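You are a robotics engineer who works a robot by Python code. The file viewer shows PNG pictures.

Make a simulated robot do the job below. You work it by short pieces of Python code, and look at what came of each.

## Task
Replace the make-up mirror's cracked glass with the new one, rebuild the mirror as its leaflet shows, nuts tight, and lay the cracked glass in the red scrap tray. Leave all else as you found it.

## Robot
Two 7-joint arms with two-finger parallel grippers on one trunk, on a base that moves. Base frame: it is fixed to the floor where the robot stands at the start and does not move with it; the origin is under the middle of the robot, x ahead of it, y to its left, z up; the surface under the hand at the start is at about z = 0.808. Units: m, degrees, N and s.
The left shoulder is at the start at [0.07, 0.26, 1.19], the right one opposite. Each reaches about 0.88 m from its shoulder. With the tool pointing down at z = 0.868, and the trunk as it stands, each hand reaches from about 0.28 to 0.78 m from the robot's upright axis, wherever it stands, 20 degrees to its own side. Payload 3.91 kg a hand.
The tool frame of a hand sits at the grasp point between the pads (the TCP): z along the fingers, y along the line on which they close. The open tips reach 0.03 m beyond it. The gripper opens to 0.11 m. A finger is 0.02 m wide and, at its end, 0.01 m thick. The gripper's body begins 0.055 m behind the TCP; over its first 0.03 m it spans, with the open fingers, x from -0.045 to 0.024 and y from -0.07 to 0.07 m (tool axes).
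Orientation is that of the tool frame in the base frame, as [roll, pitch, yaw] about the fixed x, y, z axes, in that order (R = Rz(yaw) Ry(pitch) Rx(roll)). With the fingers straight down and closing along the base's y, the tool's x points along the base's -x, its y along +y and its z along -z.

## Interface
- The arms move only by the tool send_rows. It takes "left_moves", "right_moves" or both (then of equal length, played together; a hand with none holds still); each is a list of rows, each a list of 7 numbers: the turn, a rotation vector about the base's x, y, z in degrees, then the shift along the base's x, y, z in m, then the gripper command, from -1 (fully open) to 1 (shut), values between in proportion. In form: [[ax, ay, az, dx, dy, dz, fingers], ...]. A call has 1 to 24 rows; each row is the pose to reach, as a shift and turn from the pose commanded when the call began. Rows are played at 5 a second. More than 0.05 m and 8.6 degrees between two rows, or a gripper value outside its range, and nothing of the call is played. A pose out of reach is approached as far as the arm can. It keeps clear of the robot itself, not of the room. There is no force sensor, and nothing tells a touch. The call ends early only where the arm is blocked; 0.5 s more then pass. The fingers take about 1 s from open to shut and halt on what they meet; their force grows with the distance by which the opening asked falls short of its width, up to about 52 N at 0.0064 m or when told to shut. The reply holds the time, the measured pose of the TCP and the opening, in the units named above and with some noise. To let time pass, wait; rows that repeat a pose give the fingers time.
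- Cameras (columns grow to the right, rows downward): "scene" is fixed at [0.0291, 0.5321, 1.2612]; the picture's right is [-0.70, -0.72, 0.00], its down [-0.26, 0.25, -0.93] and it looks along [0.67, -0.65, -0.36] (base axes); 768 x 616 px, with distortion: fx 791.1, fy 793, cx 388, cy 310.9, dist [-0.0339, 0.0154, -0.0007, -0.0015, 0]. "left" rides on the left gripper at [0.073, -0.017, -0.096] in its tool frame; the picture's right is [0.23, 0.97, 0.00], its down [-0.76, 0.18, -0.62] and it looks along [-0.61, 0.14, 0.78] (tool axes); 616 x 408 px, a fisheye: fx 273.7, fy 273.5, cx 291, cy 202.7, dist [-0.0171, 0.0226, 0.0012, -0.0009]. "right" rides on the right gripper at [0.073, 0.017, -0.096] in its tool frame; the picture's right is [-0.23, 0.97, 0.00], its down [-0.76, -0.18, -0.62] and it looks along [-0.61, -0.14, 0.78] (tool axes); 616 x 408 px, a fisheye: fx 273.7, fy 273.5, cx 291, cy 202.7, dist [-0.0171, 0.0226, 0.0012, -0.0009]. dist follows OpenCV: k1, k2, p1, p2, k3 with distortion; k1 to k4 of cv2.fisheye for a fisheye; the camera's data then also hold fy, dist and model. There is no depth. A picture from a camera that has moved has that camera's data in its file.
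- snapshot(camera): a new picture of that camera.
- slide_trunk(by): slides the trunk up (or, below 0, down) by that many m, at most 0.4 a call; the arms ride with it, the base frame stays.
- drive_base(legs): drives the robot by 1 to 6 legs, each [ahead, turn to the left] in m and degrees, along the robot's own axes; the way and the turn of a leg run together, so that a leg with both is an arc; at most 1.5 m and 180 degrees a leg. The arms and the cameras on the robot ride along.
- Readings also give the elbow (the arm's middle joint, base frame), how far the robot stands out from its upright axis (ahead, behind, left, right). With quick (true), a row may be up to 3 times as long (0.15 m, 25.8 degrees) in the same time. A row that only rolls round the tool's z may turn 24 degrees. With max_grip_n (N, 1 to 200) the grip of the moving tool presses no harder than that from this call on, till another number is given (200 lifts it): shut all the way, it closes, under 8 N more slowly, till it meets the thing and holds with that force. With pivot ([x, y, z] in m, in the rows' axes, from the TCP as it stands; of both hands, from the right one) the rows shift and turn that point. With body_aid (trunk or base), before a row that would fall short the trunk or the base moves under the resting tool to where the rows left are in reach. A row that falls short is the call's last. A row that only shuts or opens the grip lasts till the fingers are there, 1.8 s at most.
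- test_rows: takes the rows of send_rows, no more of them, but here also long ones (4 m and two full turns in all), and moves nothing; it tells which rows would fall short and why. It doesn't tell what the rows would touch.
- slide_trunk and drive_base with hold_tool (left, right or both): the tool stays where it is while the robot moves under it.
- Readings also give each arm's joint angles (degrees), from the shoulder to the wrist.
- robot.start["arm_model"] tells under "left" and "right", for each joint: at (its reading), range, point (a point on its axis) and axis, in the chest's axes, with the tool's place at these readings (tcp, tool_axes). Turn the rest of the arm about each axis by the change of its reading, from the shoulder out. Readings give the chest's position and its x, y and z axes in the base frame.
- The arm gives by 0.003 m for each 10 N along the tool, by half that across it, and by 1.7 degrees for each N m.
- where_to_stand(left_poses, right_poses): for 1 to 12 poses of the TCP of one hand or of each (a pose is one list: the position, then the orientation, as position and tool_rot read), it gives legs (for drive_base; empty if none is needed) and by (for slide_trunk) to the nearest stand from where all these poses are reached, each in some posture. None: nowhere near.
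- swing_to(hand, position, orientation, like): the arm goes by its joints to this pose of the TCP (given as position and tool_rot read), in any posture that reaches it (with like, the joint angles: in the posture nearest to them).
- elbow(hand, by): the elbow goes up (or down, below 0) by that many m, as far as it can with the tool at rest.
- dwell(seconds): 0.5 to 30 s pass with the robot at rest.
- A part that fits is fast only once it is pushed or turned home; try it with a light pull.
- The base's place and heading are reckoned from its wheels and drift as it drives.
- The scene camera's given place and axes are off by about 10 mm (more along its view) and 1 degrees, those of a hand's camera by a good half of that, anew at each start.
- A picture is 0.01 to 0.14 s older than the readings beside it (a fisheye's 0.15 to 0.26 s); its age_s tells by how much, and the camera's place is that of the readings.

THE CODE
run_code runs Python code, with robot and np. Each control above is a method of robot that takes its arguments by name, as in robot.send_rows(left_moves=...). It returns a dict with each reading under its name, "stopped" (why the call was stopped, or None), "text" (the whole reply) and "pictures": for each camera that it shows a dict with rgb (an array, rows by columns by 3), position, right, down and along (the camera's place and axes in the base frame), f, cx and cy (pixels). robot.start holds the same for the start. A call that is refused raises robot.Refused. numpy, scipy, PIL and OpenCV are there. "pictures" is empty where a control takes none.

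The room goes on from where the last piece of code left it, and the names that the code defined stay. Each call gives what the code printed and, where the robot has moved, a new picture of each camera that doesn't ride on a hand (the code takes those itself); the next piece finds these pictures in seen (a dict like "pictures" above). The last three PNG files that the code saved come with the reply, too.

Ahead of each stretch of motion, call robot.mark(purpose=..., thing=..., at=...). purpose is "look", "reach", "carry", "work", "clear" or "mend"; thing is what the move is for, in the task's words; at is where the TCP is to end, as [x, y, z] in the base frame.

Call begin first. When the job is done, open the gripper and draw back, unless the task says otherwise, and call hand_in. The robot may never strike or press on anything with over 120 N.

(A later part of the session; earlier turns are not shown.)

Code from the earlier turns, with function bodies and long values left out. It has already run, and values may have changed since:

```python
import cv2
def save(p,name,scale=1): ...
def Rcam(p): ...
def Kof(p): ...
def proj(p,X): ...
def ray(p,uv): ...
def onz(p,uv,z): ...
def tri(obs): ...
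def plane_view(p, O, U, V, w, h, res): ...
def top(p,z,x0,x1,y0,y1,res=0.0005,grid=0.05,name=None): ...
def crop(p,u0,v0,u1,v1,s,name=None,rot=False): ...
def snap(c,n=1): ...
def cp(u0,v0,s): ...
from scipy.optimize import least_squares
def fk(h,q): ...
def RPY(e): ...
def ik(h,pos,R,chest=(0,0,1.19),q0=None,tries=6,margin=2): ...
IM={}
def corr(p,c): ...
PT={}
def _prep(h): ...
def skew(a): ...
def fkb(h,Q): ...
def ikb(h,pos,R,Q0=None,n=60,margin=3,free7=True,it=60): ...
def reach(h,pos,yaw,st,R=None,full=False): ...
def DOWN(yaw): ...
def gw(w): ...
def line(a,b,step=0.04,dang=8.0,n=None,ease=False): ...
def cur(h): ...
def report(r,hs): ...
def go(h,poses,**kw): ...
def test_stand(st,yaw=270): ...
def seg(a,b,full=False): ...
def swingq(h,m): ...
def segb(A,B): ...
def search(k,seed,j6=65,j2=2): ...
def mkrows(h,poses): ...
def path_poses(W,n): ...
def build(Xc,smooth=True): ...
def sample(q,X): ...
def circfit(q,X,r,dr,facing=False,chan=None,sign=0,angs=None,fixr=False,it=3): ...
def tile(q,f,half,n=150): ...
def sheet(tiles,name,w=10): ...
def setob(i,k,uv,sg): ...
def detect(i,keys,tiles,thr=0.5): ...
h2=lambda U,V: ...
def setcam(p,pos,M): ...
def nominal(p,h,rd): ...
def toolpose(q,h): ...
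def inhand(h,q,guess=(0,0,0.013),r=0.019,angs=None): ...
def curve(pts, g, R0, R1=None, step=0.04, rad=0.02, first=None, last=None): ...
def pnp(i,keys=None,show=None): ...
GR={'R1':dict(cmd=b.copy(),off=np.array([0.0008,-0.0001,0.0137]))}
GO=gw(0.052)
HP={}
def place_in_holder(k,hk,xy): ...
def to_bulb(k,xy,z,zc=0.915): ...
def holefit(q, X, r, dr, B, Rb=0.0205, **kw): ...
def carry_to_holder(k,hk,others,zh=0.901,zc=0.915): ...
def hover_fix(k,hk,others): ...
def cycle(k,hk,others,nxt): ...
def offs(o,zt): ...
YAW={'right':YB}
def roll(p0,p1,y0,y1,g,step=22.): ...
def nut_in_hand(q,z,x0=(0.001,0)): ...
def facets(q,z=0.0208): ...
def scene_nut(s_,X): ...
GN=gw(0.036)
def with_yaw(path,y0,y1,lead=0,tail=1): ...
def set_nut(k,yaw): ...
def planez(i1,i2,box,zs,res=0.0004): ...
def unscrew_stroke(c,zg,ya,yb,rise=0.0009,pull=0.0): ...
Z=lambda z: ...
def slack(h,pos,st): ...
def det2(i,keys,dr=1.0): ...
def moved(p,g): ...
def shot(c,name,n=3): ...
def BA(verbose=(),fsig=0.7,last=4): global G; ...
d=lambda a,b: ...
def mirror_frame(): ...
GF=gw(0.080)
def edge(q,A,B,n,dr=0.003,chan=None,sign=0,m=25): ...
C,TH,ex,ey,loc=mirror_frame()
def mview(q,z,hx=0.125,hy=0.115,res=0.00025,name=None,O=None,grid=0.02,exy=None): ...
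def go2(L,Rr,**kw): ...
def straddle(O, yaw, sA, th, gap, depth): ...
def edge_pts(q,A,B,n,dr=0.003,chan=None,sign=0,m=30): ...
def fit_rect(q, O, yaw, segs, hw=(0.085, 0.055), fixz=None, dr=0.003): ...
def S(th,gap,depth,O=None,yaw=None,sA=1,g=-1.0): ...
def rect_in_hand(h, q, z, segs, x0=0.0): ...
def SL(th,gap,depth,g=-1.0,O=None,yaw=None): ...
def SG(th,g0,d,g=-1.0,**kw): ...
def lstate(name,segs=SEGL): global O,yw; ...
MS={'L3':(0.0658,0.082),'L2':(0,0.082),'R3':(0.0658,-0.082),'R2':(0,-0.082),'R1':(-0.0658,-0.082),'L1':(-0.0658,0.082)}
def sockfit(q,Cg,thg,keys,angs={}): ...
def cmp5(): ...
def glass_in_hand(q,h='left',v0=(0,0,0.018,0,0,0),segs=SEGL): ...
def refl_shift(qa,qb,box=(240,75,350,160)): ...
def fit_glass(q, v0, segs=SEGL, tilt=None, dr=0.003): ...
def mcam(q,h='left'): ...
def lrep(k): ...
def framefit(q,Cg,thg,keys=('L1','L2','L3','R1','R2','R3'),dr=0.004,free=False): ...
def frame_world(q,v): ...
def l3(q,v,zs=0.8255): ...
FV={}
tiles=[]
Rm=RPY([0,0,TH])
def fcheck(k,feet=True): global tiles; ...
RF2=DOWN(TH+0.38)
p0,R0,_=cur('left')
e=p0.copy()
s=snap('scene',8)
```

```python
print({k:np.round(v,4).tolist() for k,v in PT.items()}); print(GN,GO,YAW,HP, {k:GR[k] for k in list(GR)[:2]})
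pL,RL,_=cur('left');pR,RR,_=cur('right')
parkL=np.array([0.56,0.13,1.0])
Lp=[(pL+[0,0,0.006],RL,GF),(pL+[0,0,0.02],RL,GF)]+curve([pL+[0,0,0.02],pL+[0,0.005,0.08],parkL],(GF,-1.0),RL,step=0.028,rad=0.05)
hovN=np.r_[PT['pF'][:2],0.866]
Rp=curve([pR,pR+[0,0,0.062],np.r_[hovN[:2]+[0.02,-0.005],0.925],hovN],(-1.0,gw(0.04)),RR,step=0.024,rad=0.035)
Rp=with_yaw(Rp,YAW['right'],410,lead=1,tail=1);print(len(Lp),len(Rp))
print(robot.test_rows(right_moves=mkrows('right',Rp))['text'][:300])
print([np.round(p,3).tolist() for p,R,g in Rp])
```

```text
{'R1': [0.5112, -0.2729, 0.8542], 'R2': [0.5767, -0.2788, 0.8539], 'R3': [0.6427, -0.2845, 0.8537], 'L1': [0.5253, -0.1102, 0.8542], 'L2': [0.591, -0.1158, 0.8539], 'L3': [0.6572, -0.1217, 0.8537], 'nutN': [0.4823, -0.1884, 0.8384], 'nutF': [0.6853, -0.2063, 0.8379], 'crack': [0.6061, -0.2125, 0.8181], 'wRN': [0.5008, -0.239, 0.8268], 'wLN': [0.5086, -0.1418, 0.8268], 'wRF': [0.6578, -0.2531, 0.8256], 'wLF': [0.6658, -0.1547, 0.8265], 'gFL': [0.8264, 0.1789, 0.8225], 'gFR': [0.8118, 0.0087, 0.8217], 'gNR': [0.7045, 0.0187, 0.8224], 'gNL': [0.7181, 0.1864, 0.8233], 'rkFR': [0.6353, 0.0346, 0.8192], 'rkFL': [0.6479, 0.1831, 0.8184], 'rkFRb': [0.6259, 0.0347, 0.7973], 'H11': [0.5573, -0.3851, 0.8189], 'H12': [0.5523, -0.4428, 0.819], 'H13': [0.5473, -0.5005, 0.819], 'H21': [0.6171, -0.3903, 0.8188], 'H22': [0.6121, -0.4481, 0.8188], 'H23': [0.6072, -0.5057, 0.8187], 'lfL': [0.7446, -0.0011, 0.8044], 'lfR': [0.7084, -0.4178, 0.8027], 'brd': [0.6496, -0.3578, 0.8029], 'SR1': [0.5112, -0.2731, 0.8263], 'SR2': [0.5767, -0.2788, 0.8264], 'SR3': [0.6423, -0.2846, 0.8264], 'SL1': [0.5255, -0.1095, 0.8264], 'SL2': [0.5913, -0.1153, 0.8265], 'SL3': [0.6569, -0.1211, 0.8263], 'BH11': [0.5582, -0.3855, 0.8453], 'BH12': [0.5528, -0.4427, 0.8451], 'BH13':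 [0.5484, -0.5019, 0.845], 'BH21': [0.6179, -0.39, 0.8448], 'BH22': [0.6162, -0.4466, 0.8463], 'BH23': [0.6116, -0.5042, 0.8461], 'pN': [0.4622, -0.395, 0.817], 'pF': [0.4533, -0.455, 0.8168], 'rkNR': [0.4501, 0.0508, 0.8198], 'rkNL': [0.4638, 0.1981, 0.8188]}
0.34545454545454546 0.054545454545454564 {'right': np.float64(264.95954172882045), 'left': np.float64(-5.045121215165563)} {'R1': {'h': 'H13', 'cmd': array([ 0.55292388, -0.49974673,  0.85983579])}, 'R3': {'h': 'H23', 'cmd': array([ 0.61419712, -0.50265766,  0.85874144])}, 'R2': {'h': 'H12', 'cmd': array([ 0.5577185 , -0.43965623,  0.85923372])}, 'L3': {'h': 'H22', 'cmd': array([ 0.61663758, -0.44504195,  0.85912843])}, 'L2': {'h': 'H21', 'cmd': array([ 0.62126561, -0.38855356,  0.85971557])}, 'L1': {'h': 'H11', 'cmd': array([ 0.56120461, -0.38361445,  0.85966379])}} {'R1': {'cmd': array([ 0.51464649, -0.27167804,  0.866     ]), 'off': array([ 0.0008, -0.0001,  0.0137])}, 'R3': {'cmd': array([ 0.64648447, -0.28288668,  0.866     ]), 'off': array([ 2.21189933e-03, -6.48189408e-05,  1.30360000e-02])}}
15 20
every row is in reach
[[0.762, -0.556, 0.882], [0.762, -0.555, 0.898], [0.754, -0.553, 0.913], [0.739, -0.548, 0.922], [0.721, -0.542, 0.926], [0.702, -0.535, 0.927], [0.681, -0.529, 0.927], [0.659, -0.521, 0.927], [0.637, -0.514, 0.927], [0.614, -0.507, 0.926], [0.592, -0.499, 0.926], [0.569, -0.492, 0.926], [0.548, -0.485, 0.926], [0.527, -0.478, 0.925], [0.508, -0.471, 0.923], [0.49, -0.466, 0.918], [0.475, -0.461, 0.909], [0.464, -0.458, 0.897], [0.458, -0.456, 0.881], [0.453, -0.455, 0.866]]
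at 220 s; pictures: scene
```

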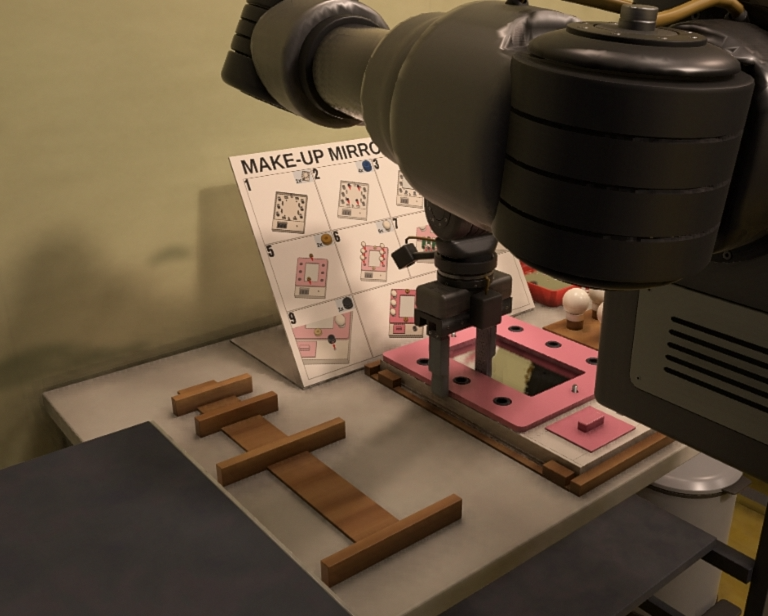

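```python
robot.mark(purpose='clear',thing='pink frame',at=parkL.tolist())
r=go('left',[(pL,RL,GF)]+Lp[:2])
robot.mark(purpose='reach',thing='nut',at=[*hovN[:2],0.838])
r=go2(Lp[2:],Rp+[Rp[-1]]);YAW['right']=410
q=shot('right','r_n0',5);save(q,'a.png',2)
tiles=[];o=det2('r_n0',['pF','pN']);sheet(tiles,'b.png',2)
T,R=toolpose(q,'right');print(T,o['pF']['X'],o['pN']['X'],(o['pF']['X']-T)*1000)
ql=shot('left','l_park',5);save(ql,'c.png',2)
```

```text
left t=221.9 pos [ 0.5933 -0.1181  0.8691] err mm [ 1.1 -0.1 -1.5] rot err [ 0.   -0.    0.06] w 0.0804 q [98.4, -3.9, -112.5, 95.0, -66.2, 6.4, 10.1] 
left t=226.5 pos [0.5595 0.1297 0.9998] err mm [-0.5 -0.3 -0.2] rot err [-0.01 -0.1   0.16] w 0.1086 q [119.5, 35.4, -111.6, 134.2, -70.6, 14.4, 8.3] 
right t=226.5 pos [ 0.4522 -0.4537  0.866 ] err mm [-1.1  1.3  0. ] rot err [-0.21 -0.09  0.2 ] w 0.0399 q [106.8, 57.1, -127.7, 135.1, -67.0, -9.7, -73.1] 
[ 0.45242444 -0.4535626   0.86621607] [ 0.45329102 -0.45455819  0.8167648 ] [ 0.4622364  -0.39418221  0.81704015] [  0.86657844  -0.99558612 -49.4512678 ]
at 226 s; pictures: scene, a.png, b.png, c.png
```

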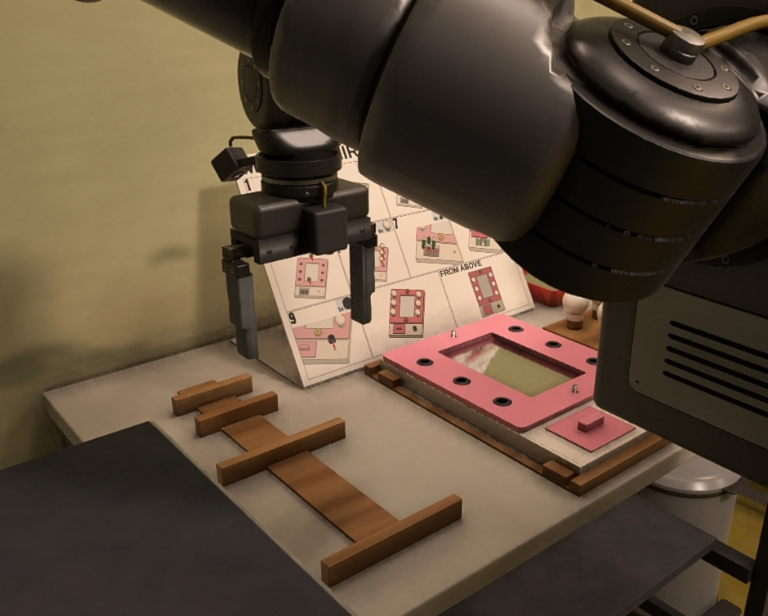

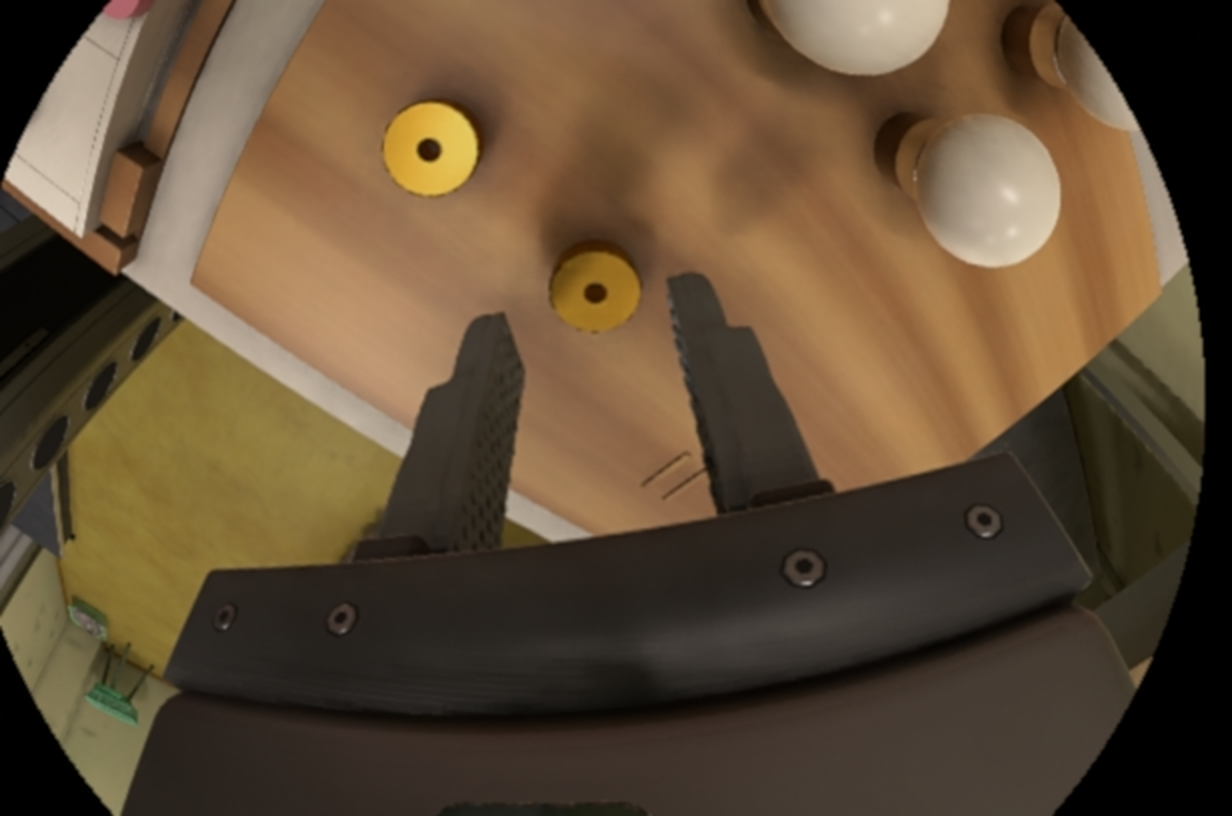

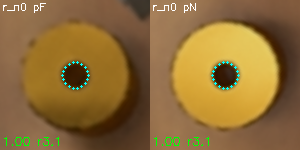

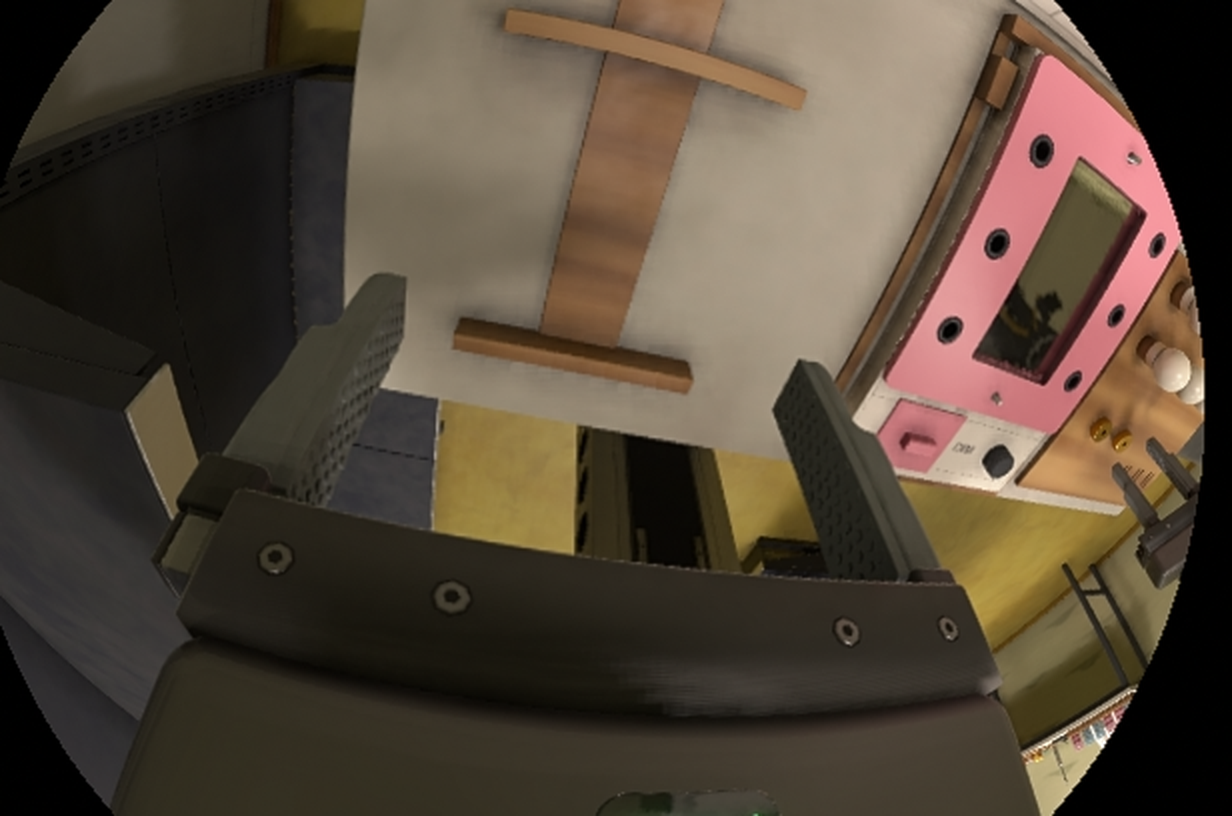

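```python
p0,R0,_=cur('right');d=(o['pF']['X']-T);e=np.r_[p0[:2]+0.7*d[:2],0.8378];G4=gw(0.04)
r=go('right',[(np.r_[e[:2],0.852],R0,G4),(np.r_[e[:2],0.841],R0,G4),(e,R0,G4),(e,R0,G4),(e,R0,1.0)],max_grip_n=200)
q=shot('right','r_n1',6);tiles=[]
for z in(0.020,0.0208,0.0216): print(z,nut_in_hand(q,z))
sheet(tiles,'b.png',3);save(q,'a.png',2)
print([(k,np.round(nut_in_hand(IM[k]['q'],0.0208)[0],4)) for k in IM if k in('parkF','nF0','parkN')])
```

```text
right t=228.2 pos [ 0.4541 -0.4559  0.8383] err mm [ 0.2 -0.2  0.5] rot err [-0.08  0.06  0.  ] w 0.0245 q [98.9, 58.0, -123.6, 132.0, -67.0, -13.4, -76.2] 
0.02 (array([ 0.0015, -0.0001,  0.02  ]), np.float64(3.17), np.float64(0.96), array([ 0.002 , -0.0001,  0.02  ]))
0.0208 (array([ 0.001 , -0.0002,  0.0208]), np.float64(3.19), np.float64(0.96), array([ 0.0014, -0.0002,  0.0208]))
0.0216 (array([ 0.0005, -0.0003,  0.0216]), np.float64(3.22), np.float64(0.96), array([ 0.0009, -0.0002,  0.0216]))
[('parkN', array([0.0003, 0.0014, 0.0208])), ('nF0', array([-0.0013, -0.0012,  0.0208])), ('parkF', array([-0.0014, -0.0001,  0.0208]))]
at 228 s; pictures: scene, b.png, a.png
```

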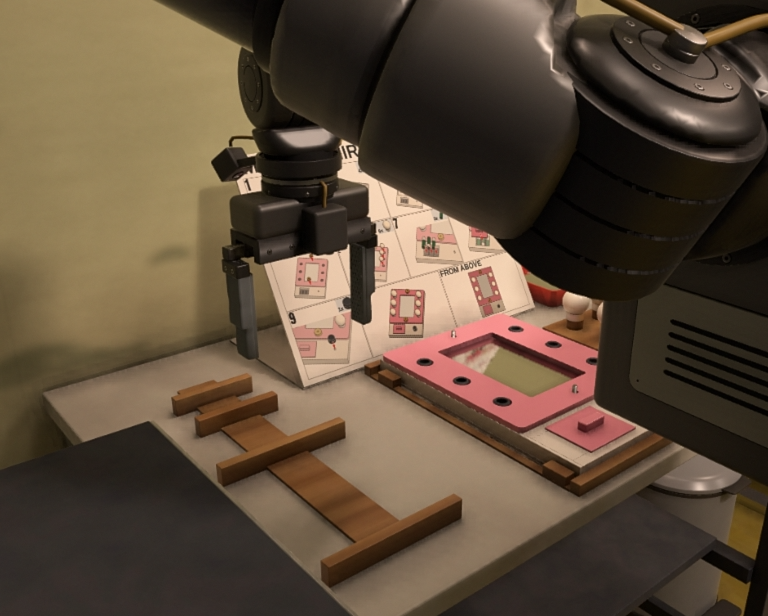

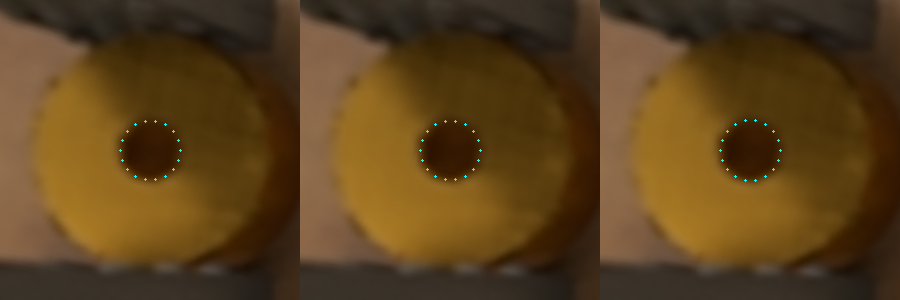

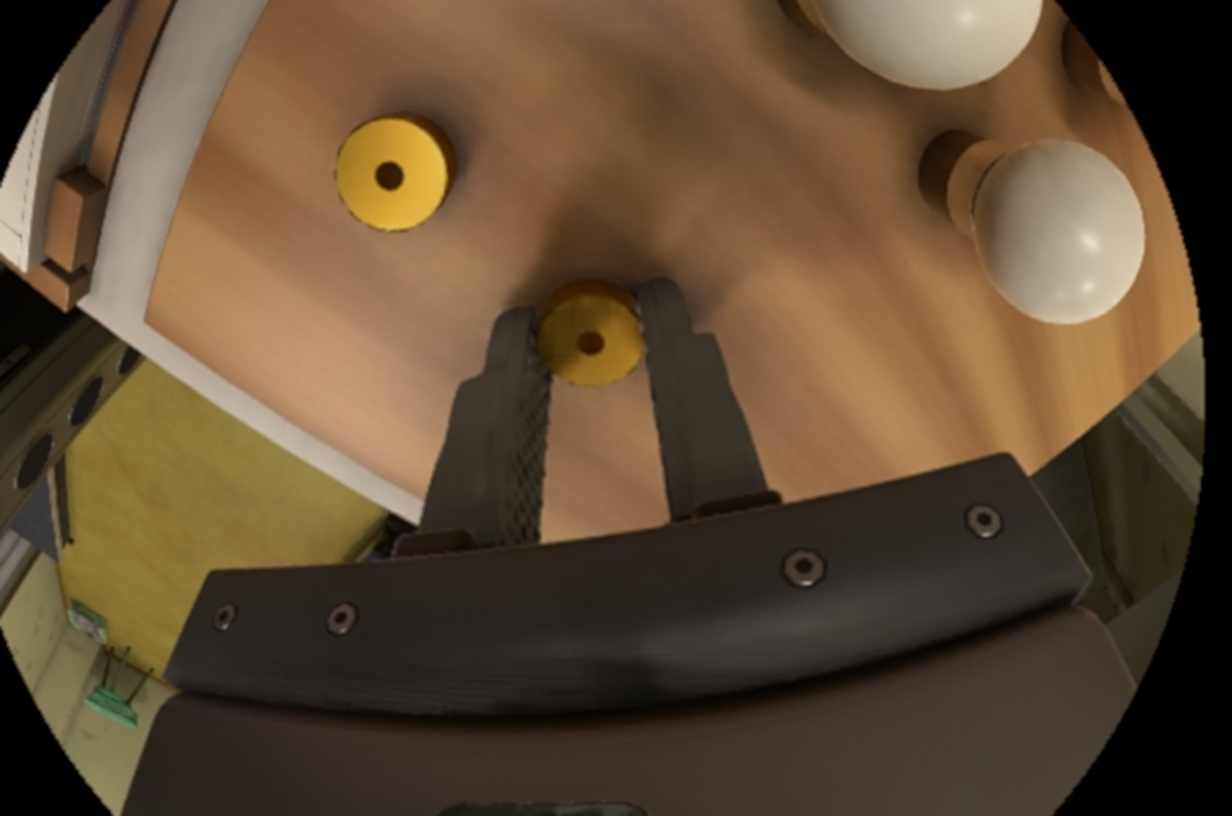

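```python
CF=np.array([0.5832,-0.1968,0.8262]);THF=-4.7;RFm=RPY([0,0,THF])
stF=CF+RFm@[0.102,0,0];stN=CF+RFm@[-0.102,0,0];print(stF,stN)
p0,R0,_=cur('right');hv=np.r_[stF[:2],0.893]
path=curve([p0+[0,0,0.008],p0+[0.003,0.015,0.068],[0.50,-0.34,0.915],np.r_[hv[:2]-[0.02,0.015],0.912],hv],1.0,R0,step=0.034,rad=0.04)
path=with_yaw(path,410,495,lead=1,tail=1)
rows=[(p0+[0,0,0.008],R0,1.0)]+path+[path[-1]]
B=np.array([PT[k] for k in('BH11','BH12','BH21')])
print(len(rows),min(np.linalg.norm(p+[0,0,-0.03]-b) for p,R,g in rows for b in B),robot.test_rows(right_moves=mkrows('right',rows))['text'][:200])
robot.mark(purpose='carry',thing='nut',at=[*hv[:2],0.863])
r=go('right',rows);YAW['right']=495
q=shot('right','r_n2',6);save(q,'a.png',2);tiles=[];print(nut_in_hand(q,0.0215))
T,R=toolpose(q,'right');print(T)
top(q,0.835,stF[0]-0.03,stF[0]+0.03,stF[1]-0.03,stF[1]+0.03,res=0.0001,grid=0.005,name='b.png');
```

```text
[ 0.68485701 -0.20515773  0.8262    ] [ 0.48154299 -0.18844227  0.8262    ]
16 0.07673613537422767 every row is in reach
right t=231.9 pos [ 0.6867 -0.2051  0.894 ] err mm [1.8 0.1 1. ] rot err [ 0.07 -0.21  0.  ] w 0.0245 q [101.6, 7.2, -117.3, 84.0, -65.3, 13.9, -154.0] 
(array([ 0.0005, -0.0003,  0.0215]), np.float64(3.29), np.float64(0.97), array([ 0.0009, -0.0003,  0.0215]))
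[ 0.68617056 -0.20546596  0.89411416]
at 232 s; pictures: scene, a.png, b.png
```

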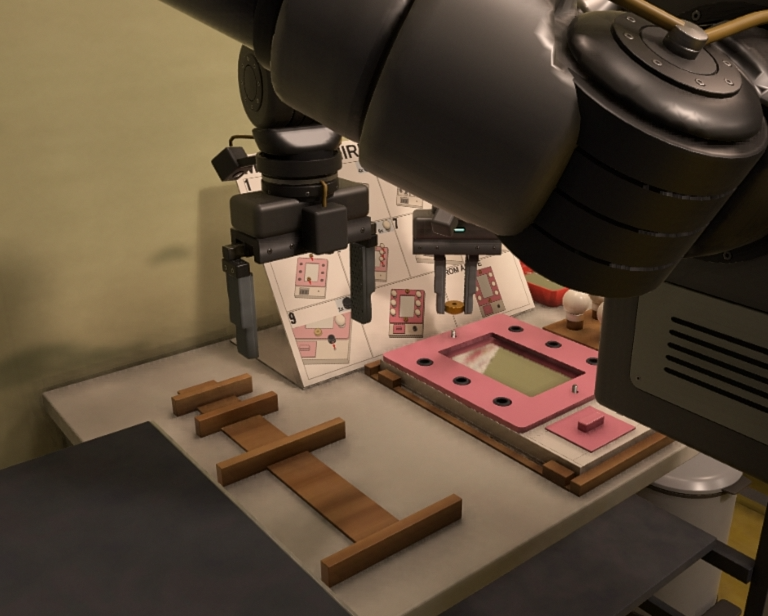

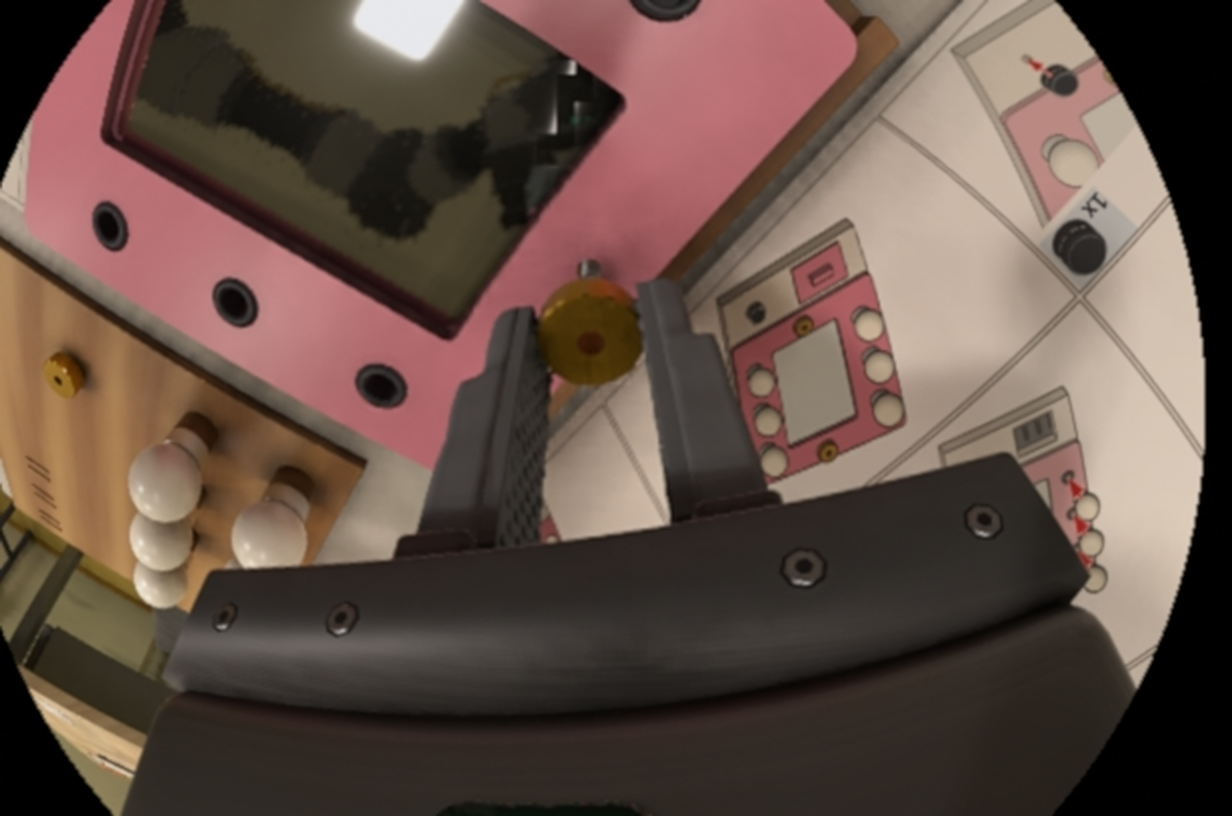

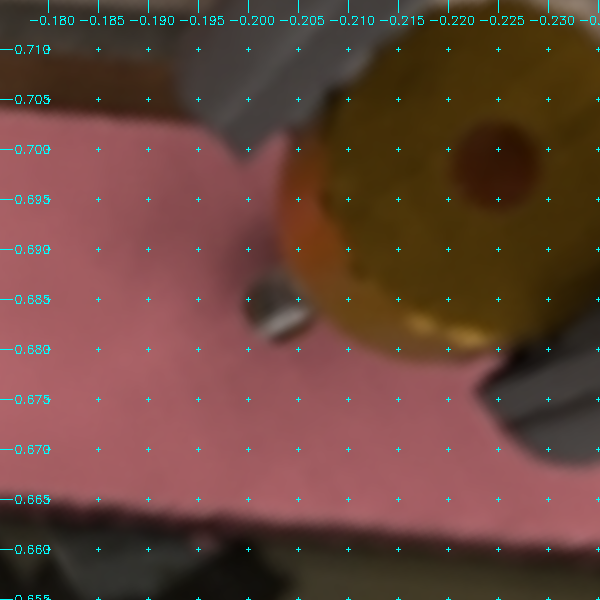

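```python
def stud_fit(q,which,keys,view=True):
    global tiles
    sx=0.102 if which=='F' else -0.102
    v,res=framefit(q,CF,THF,keys=keys);Rf=RPY(v[3:]);st=v[:3]+Rf@[sx,0,0]
    print('frame',v[:3].round(4),v[3:].round(2),res,'stud',st.round(4))
    d=q['position']-st;az=np.degrees(np.arctan2(d[1],d[0]))
    f=circfit(q,st,0.0036,0.002,chan=[1,-1,0],sign=1,angs=az+np.arange(-90,91,6),fixr=True);tiles.append(tile(q,f,0.01,160))
    print('hole',f['X'].round(4),f['inl'].round(2))
    return v,st,f['X']
tiles=[];v,st,hX=stud_fit(q,'F',('R1','R2','R3'));sheet(tiles,'a.png',4)
nut=T+R@[0.0006,-0.0002,0.033];print('nut bottom',nut,(st-nut)*1000,(hX-nut)*1000)
s=snap('scene',8);crop(s,430,285,480,345,14,'b.png')
ql=shot('left','tmp',8);save(ql,'c.png',2)
```

```text
frame [ 0.5849 -0.1977  0.8269] [-0.   -0.12 -4.79] [-0.04  0.01  0.07 -0.   -0.03 -0.   -0.   -0.06] stud [ 0.6865 -0.2062  0.8271]
hole [ 0.6861 -0.2061  0.8271] 1.0
nut bottom [ 0.68570417 -0.20515029  0.8611129 ] [  0.82227851  -1.03292265 -33.97760251] [  0.43903357  -0.92537567 -33.97760251]
at 232 s; pictures: a.png, b.png, c.png
```

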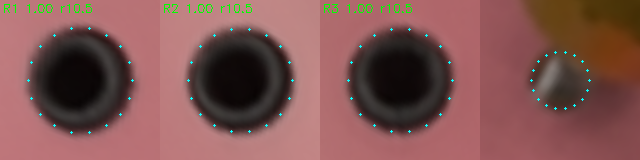

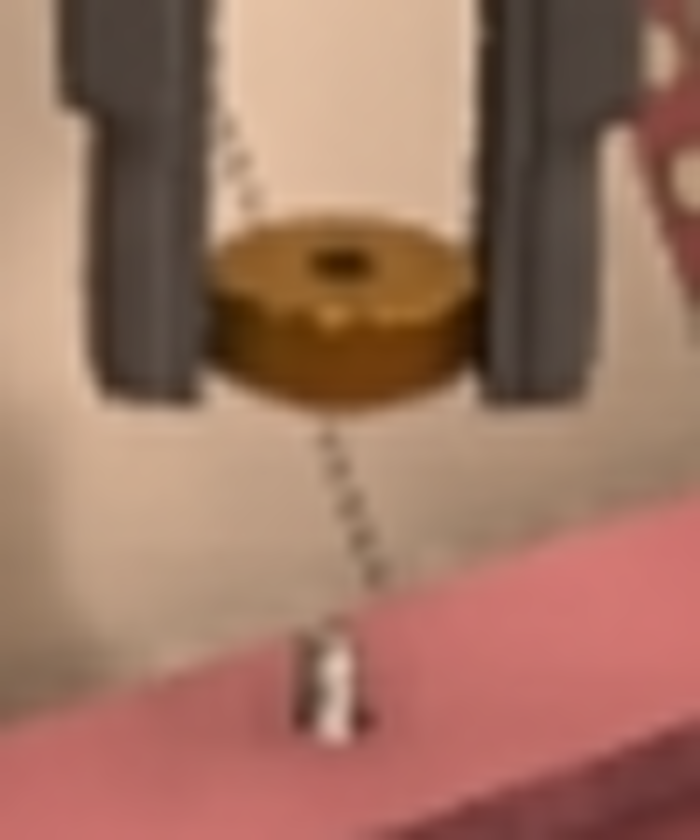

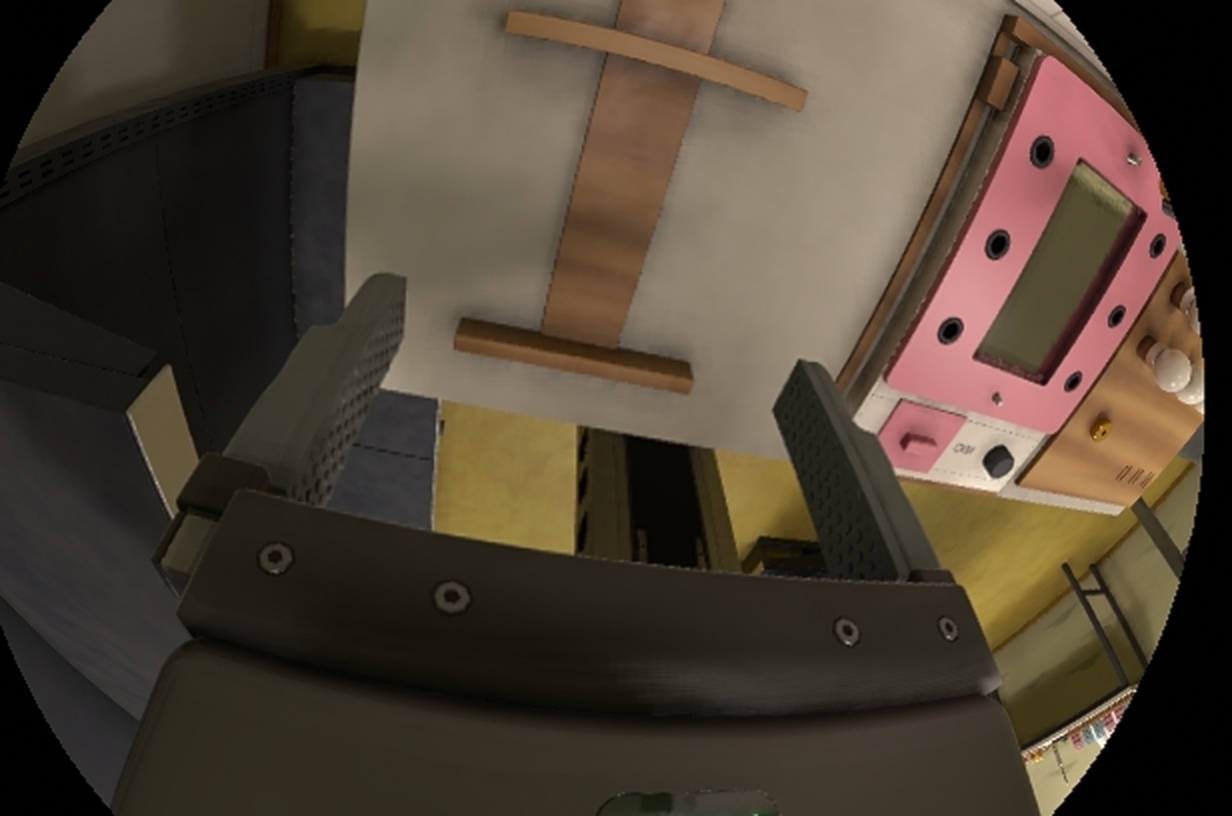

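```python
p0,R0,_=cur('right');e=np.r_[p0[:2]+[0.0007,-0.0008],0.8705]
r=go('right',[(np.r_[e[:2],0.883],DOWN(502),1.0),(np.r_[e[:2],0.874],DOWN(508),1.0),(e,DOWN(509),1.0),(e,DOWN(509),1.0)]);YAW['right']=509
def nut_over(k,which,keys,off):
    global tiles
    q=shot('right',k,6);save(q,'a.png',2);T,R=toolpose(q,'right');tiles=[]
    v,res=framefit(q,CF,THF,keys=keys);st=v[:3]+RPY(v[3:])@[0.102 if which=='F' else -0.102,0,0]
    nut=T+R@off;print('frame',v[:3].round(4),v[3:].round(2),res);print('T',T.round(4),'stud',st.round(4),'stud-nut bottom',((st-nut)*1000).round(2))
    sheet(tiles,'c.png',len(keys));return q,st,nut
q,st,nut=nut_over('r_n3','F',('R1','R2','R3'),[0.0006,-0.0002,0.033])
s=snap('scene',8);crop(s,430,295,480,355,14,'b.png');
```

```text
right t=233.3 pos [ 0.6857 -0.2064  0.872 ] err mm [ 0.1 -0.4  1.5] rot err [ 0.12 -0.19 -0.1 ] w 0.0245 q [100.4, 6.3, -120.6, 83.2, -61.8, 13.5, -167.4] 
frame [ 0.5839 -0.1985  0.8275] [-0.   -0.01 -4.82] [-0.01  0.01  0.02 -0.01 -0.01  0.01 -0.   -0.01]
T [ 0.6859 -0.2064  0.8719] stud [ 0.6856 -0.2071  0.8275] stud-nut bottom [  0.23  -0.81 -11.37]
at 233 s; pictures: scene, a.png, c.png, b.png
```

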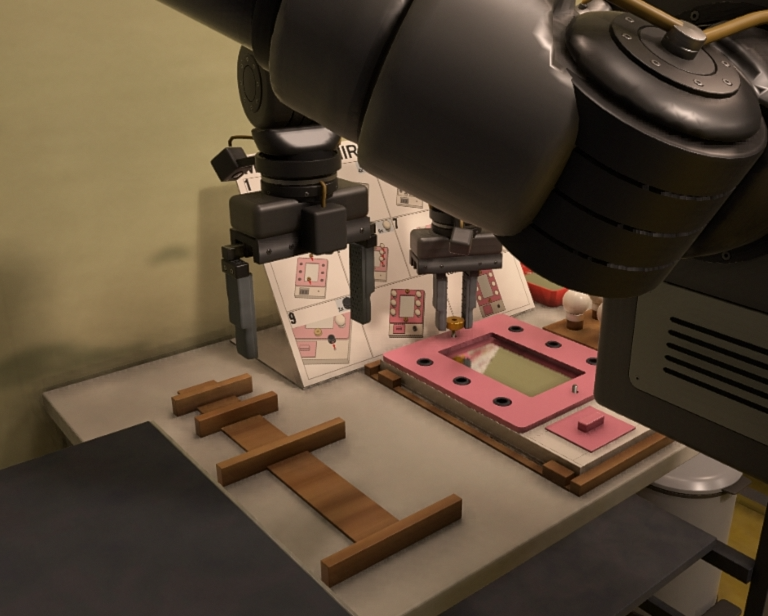

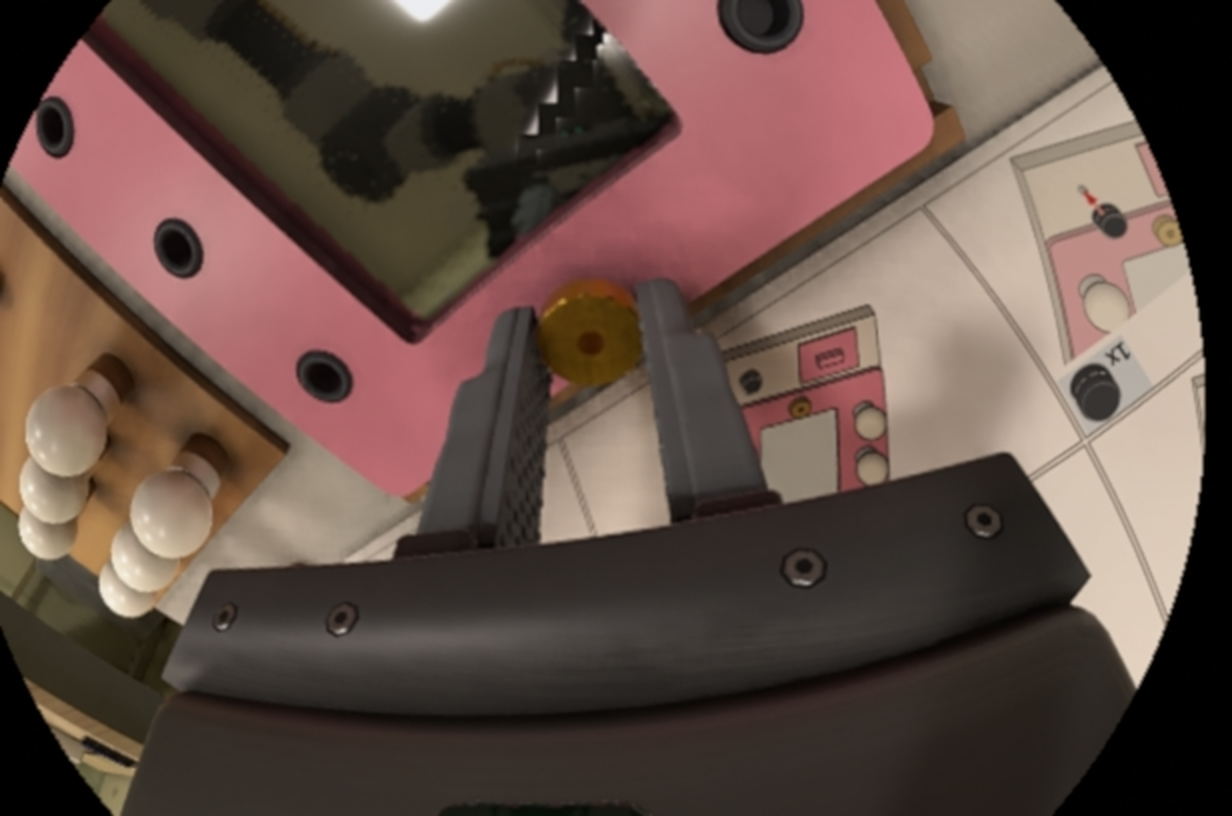

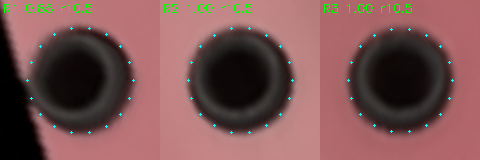

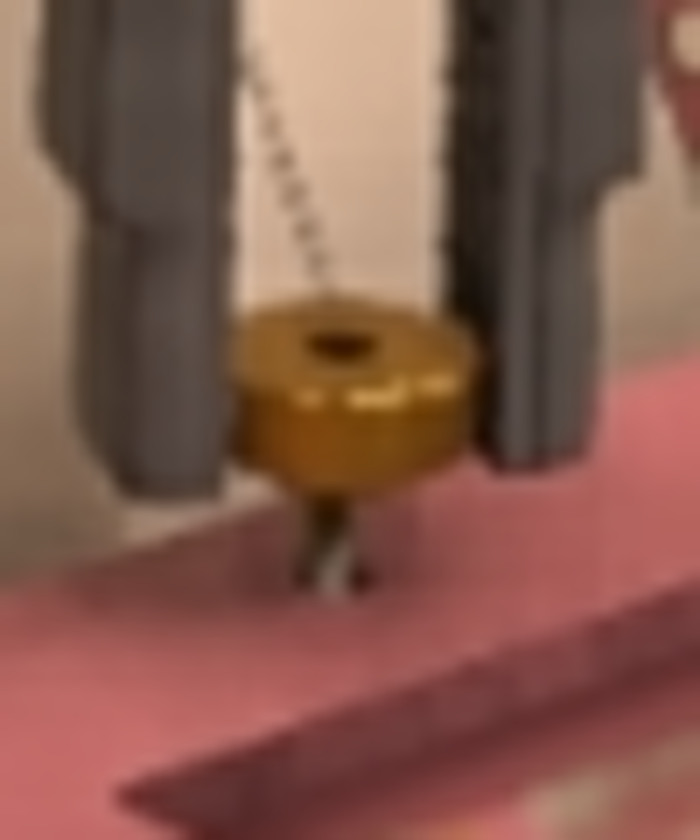

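```python
def vis_angs(q,X,r=0.0135):
    a=np.arange(0,360,5);uv=proj(q,X+r*np.c_[np.cos(np.radians(a)),np.sin(np.radians(a)),0*a])
    ok=(uv[:,1]>1)&(uv[:,1]<406)&(np.hypot(uv[:,0]-q['cx'],uv[:,1]-q['cy'])<309)
    return a[ok]
def framefit2(q,Cg,thg,keys,dr=0.003,tiltw=2.0):
    v=np.r_[Cg,0,0,thg];M=np.array([np.r_[MS[k],0] for k in keys])
    for it in range(2):
        D=[]
        for k,m in zip(keys,M):
            X=v[:3]+RPY(v[3:])@m;a=vis_angs(q,X)
            f=circfit(q,X,0.0105,dr if it==0 else 0.002,chan=[1,0,0],sign=1,angs=a,fixr=len(a)<60)
            if it: t=tile(q,f,0.016,160);cv2.putText(t,"%s %.2f r%.1f"%(k,f['inl'],f['r']*1000),(2,12),0,0.4,(0,255,0),1);tiles.append(t)
            D.append(f['uv'])
        D=np.array(D)
        s_=least_squares(lambda v:np.r_[(proj(q,v[:3]+M@RPY(v[3:]).T)-D).ravel(),v[3:5]*tiltw],v,x_scale=[1e-3]*3+[.3]*3,loss='soft_l1',f_scale=0.3);v=s_.x
    return v,s_.fun.round(2)
def nut_over(k,which,keys,off,new=True):
    global tiles
    q=shot('right',k,6) if new else IM[k]['q'];save(q,'a.png',2);T,R=toolpose(q,'right');tiles=[]
    v,res=framefit2(q,CF,THF,keys);st=v[:3]+RPY(v[3:])@[0.102 if which=='F' else -0.102,0,0]
    nut=T+R@off;print('frame',v[:3].round(4),v[3:].round(2),res);print('T',T.round(4),'stud',st.round(4),'stud-nut bottom',((st-nut)*1000).round(2))
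    sheet(tiles,'c.png',len(keys));return q,st,nut
q,st,nut=nut_over('r_n3','F',('R1','R2','R3','L3'),[0.0006,-0.0002,0.033],new=False)
Ms=np.array([(PT[k]-C)@Rm for k in('nutN','nutF')]);print(Ms)
```

```text
frame [ 0.5839 -0.1985  0.8275] [ 0.    0.   -4.83] [-0.01 -0.    0.01 -0.02 -0.    0.02 -0.   -0.    0.    0.  ]
T [ 0.6859 -0.2064  0.8719] stud [ 0.6856 -0.2071  0.8275] stud-nut bottom [  0.26  -0.82 -11.37]
[[-0.10201732 -0.00026867  0.01201645]
 [ 0.10175912 -0.00029838  0.01149257]]
at 233 s; pictures: a.png, c.png
```

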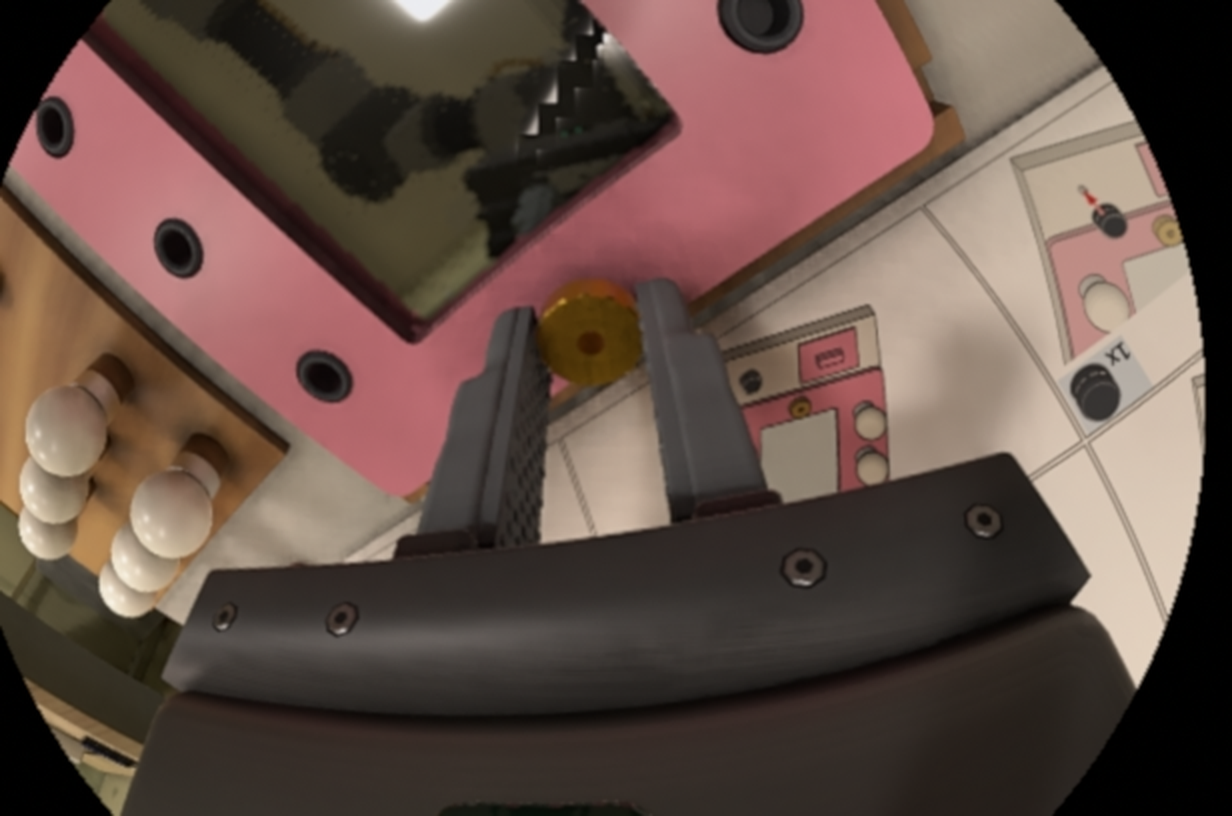

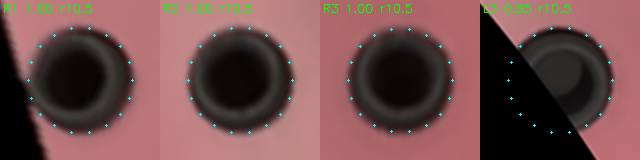

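```python
p0,R0,_=cur('right');e=np.r_[p0[:2]+[0.0002,-0.0007],0.8632]
r=go('right',[(np.r_[e[:2],0.8695],R0,1.0),(np.r_[e[:2],0.867],R0,1.0),(np.r_[e[:2],0.8645],R0,1.0),(e,R0,1.0),(e,R0,1.0)])
q,st,nut=nut_over('r_n4','F',('R2','R3','L3'),[0.0006,-0.0002,0.033]);print(nut_in_hand(q,0.0215))
s=snap('scene',8);crop(s,430,295,480,355,14,'b.png');
```

```text
right t=234.4 pos [ 0.6864 -0.2068  0.8673] err mm [ 0.6 -0.1  4.1] rot err [ 0.15 -0.33 -0.1 ] w 0.0245 q [99.8, 6.4, -120.8, 83.0, -61.3, 13.0, -167.6] 
frame [ 0.5845 -0.1976  0.8272] [-0.    0.03 -4.73] [ 0.07 -0.03 -0.06  0.06 -0.   -0.02 -0.    0.05]
T [ 0.6863 -0.2065  0.8672] stud [ 0.6862 -0.206   0.8272] stud-nut bottom [ 0.36  0.26 -6.97]
(array([ 0.0006, -0.0003,  0.0215]), np.float64(3.16), np.float64(1.0), array([ 0.0007, -0.0002,  0.0215]))
at 234 s; pictures: scene, a.png, c.png, b.png
```

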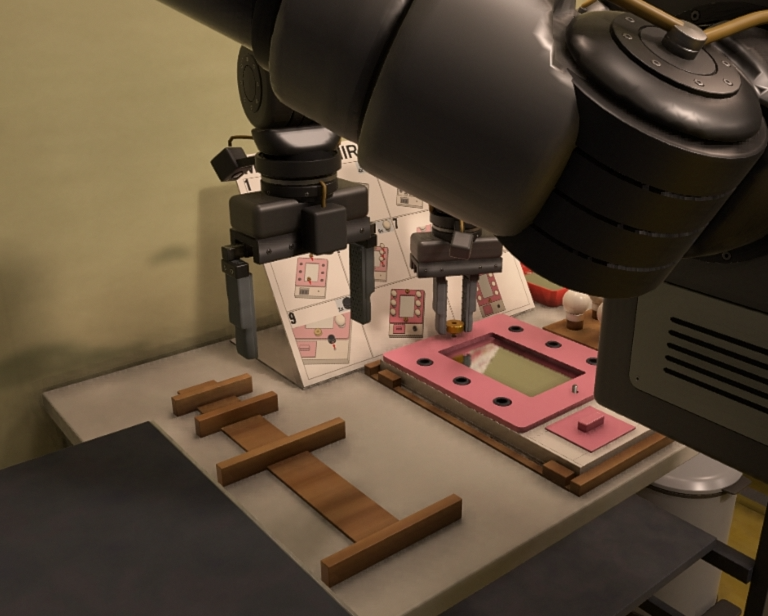

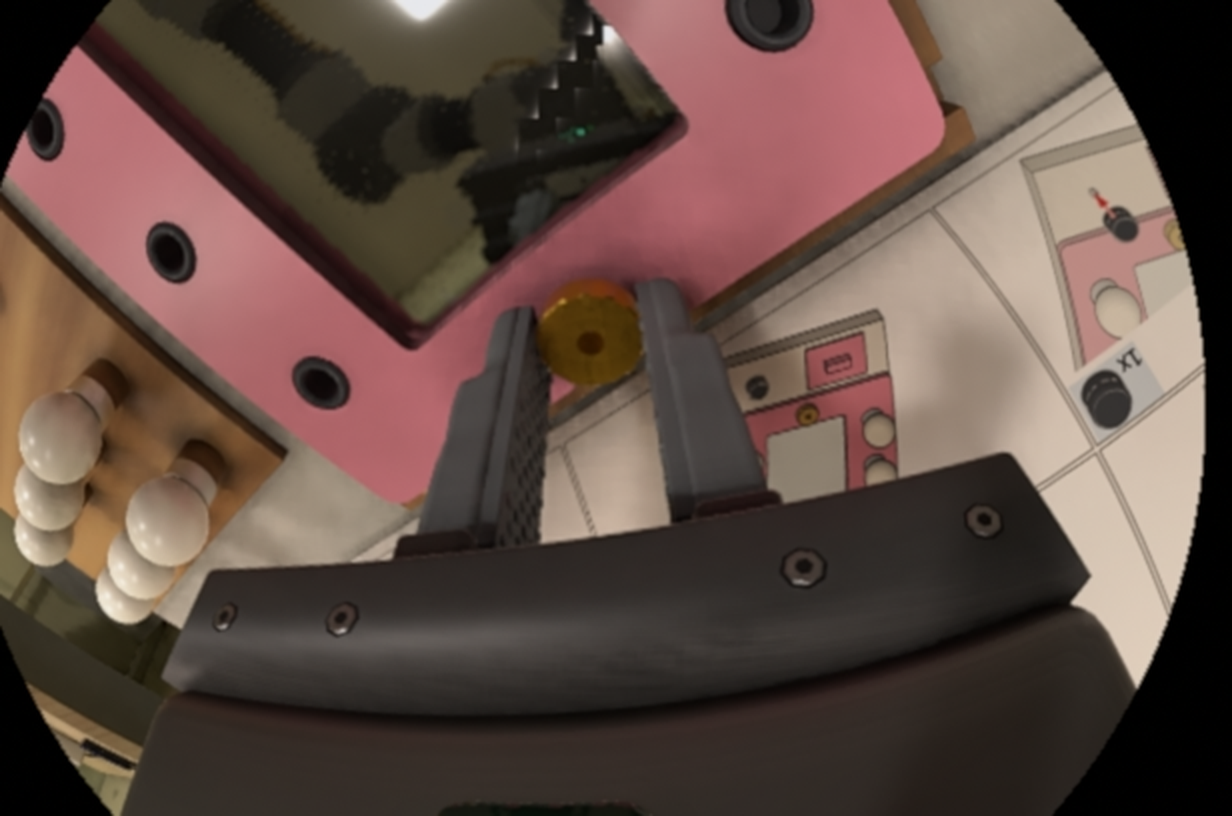

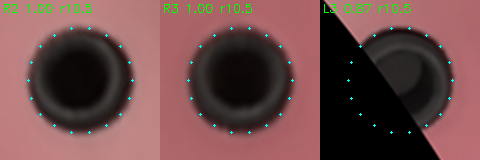

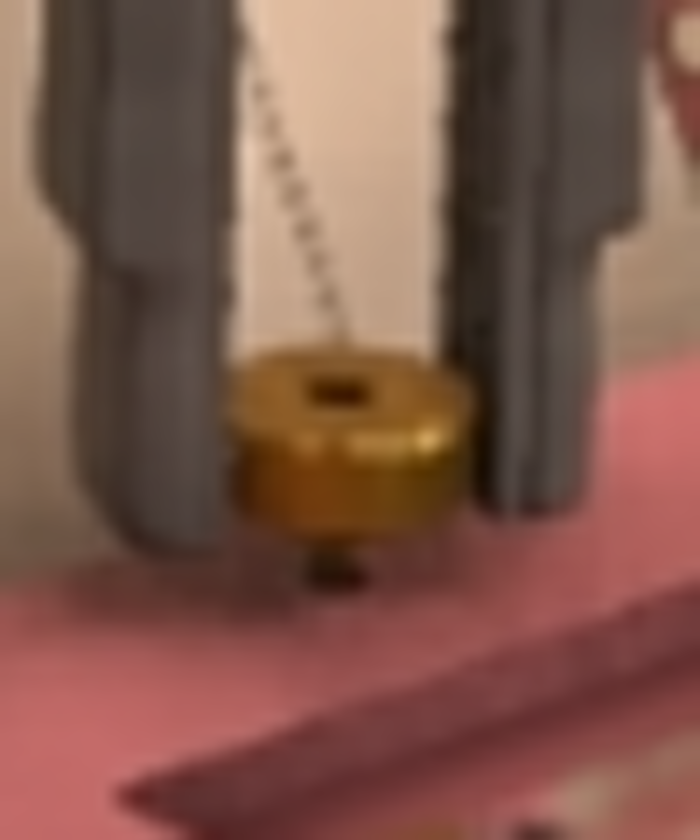

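```python
def screw_rows(c,z0,z1,ya,yb,off=(0,0),g=1.0,step=23.8):
    n=int(np.ceil(abs(yb-ya)/step-1e-9));out=[]
    for i in range(1,n+1):
        y=ya+(yb-ya)*i/n;R=DOWN(y);p=np.r_[c[:2],z0+(z1-z0)*i/n]-R@np.r_[off,0];out.append((p,R,g))
    return out
p0,R0,_=cur('right');offN=(0.0006,-0.0002);cF=(p0+R0@np.r_[offN,0])[:2]+[0.0002,0.0002]
robot.mark(purpose='work',thing='nut',at=[*cF,0.86])
rows=screw_rows(cF,0.8637,0.8634,509,173,offN)
r=go('right',rows+[rows[-1]]);YAW['right']=173
q,st,nut=nut_over('r_n5','F',('R2','R3','L3'),[0.0006,-0.0002,0.033]);print(nut_in_hand(q,0.0215))
s=snap('scene',8);crop(s,430,295,480,355,14,'b.png');
```

```text
right t=237.8 pos [ 0.6872 -0.2058  0.8609] err mm [ 1.2  0.4 -2.5] rot err [ 0.17 -0.22  0.  ] w 0.0245 q [93.3, 8.6, -108.6, 80.2, -72.4, 6.1, 163.0] 
frame [ 0.5852 -0.1925  0.8257] [ 0.02  0.03 -7.84] [ 0.07 -0.05 -0.06  0.09 -0.01 -0.03  0.03  0.05]
T [ 0.6873 -0.2061  0.8612] stud [ 0.6862 -0.2065  0.8257] stud-nut bottom [-0.54 -0.35 -2.55]
(array([ 0.0006, -0.0003,  0.0215]), np.float64(3.24), np.float64(1.0), array([ 0.0006, -0.0005,  0.0215]))
at 238 s; pictures: scene, a.png, c.png, b.png
```

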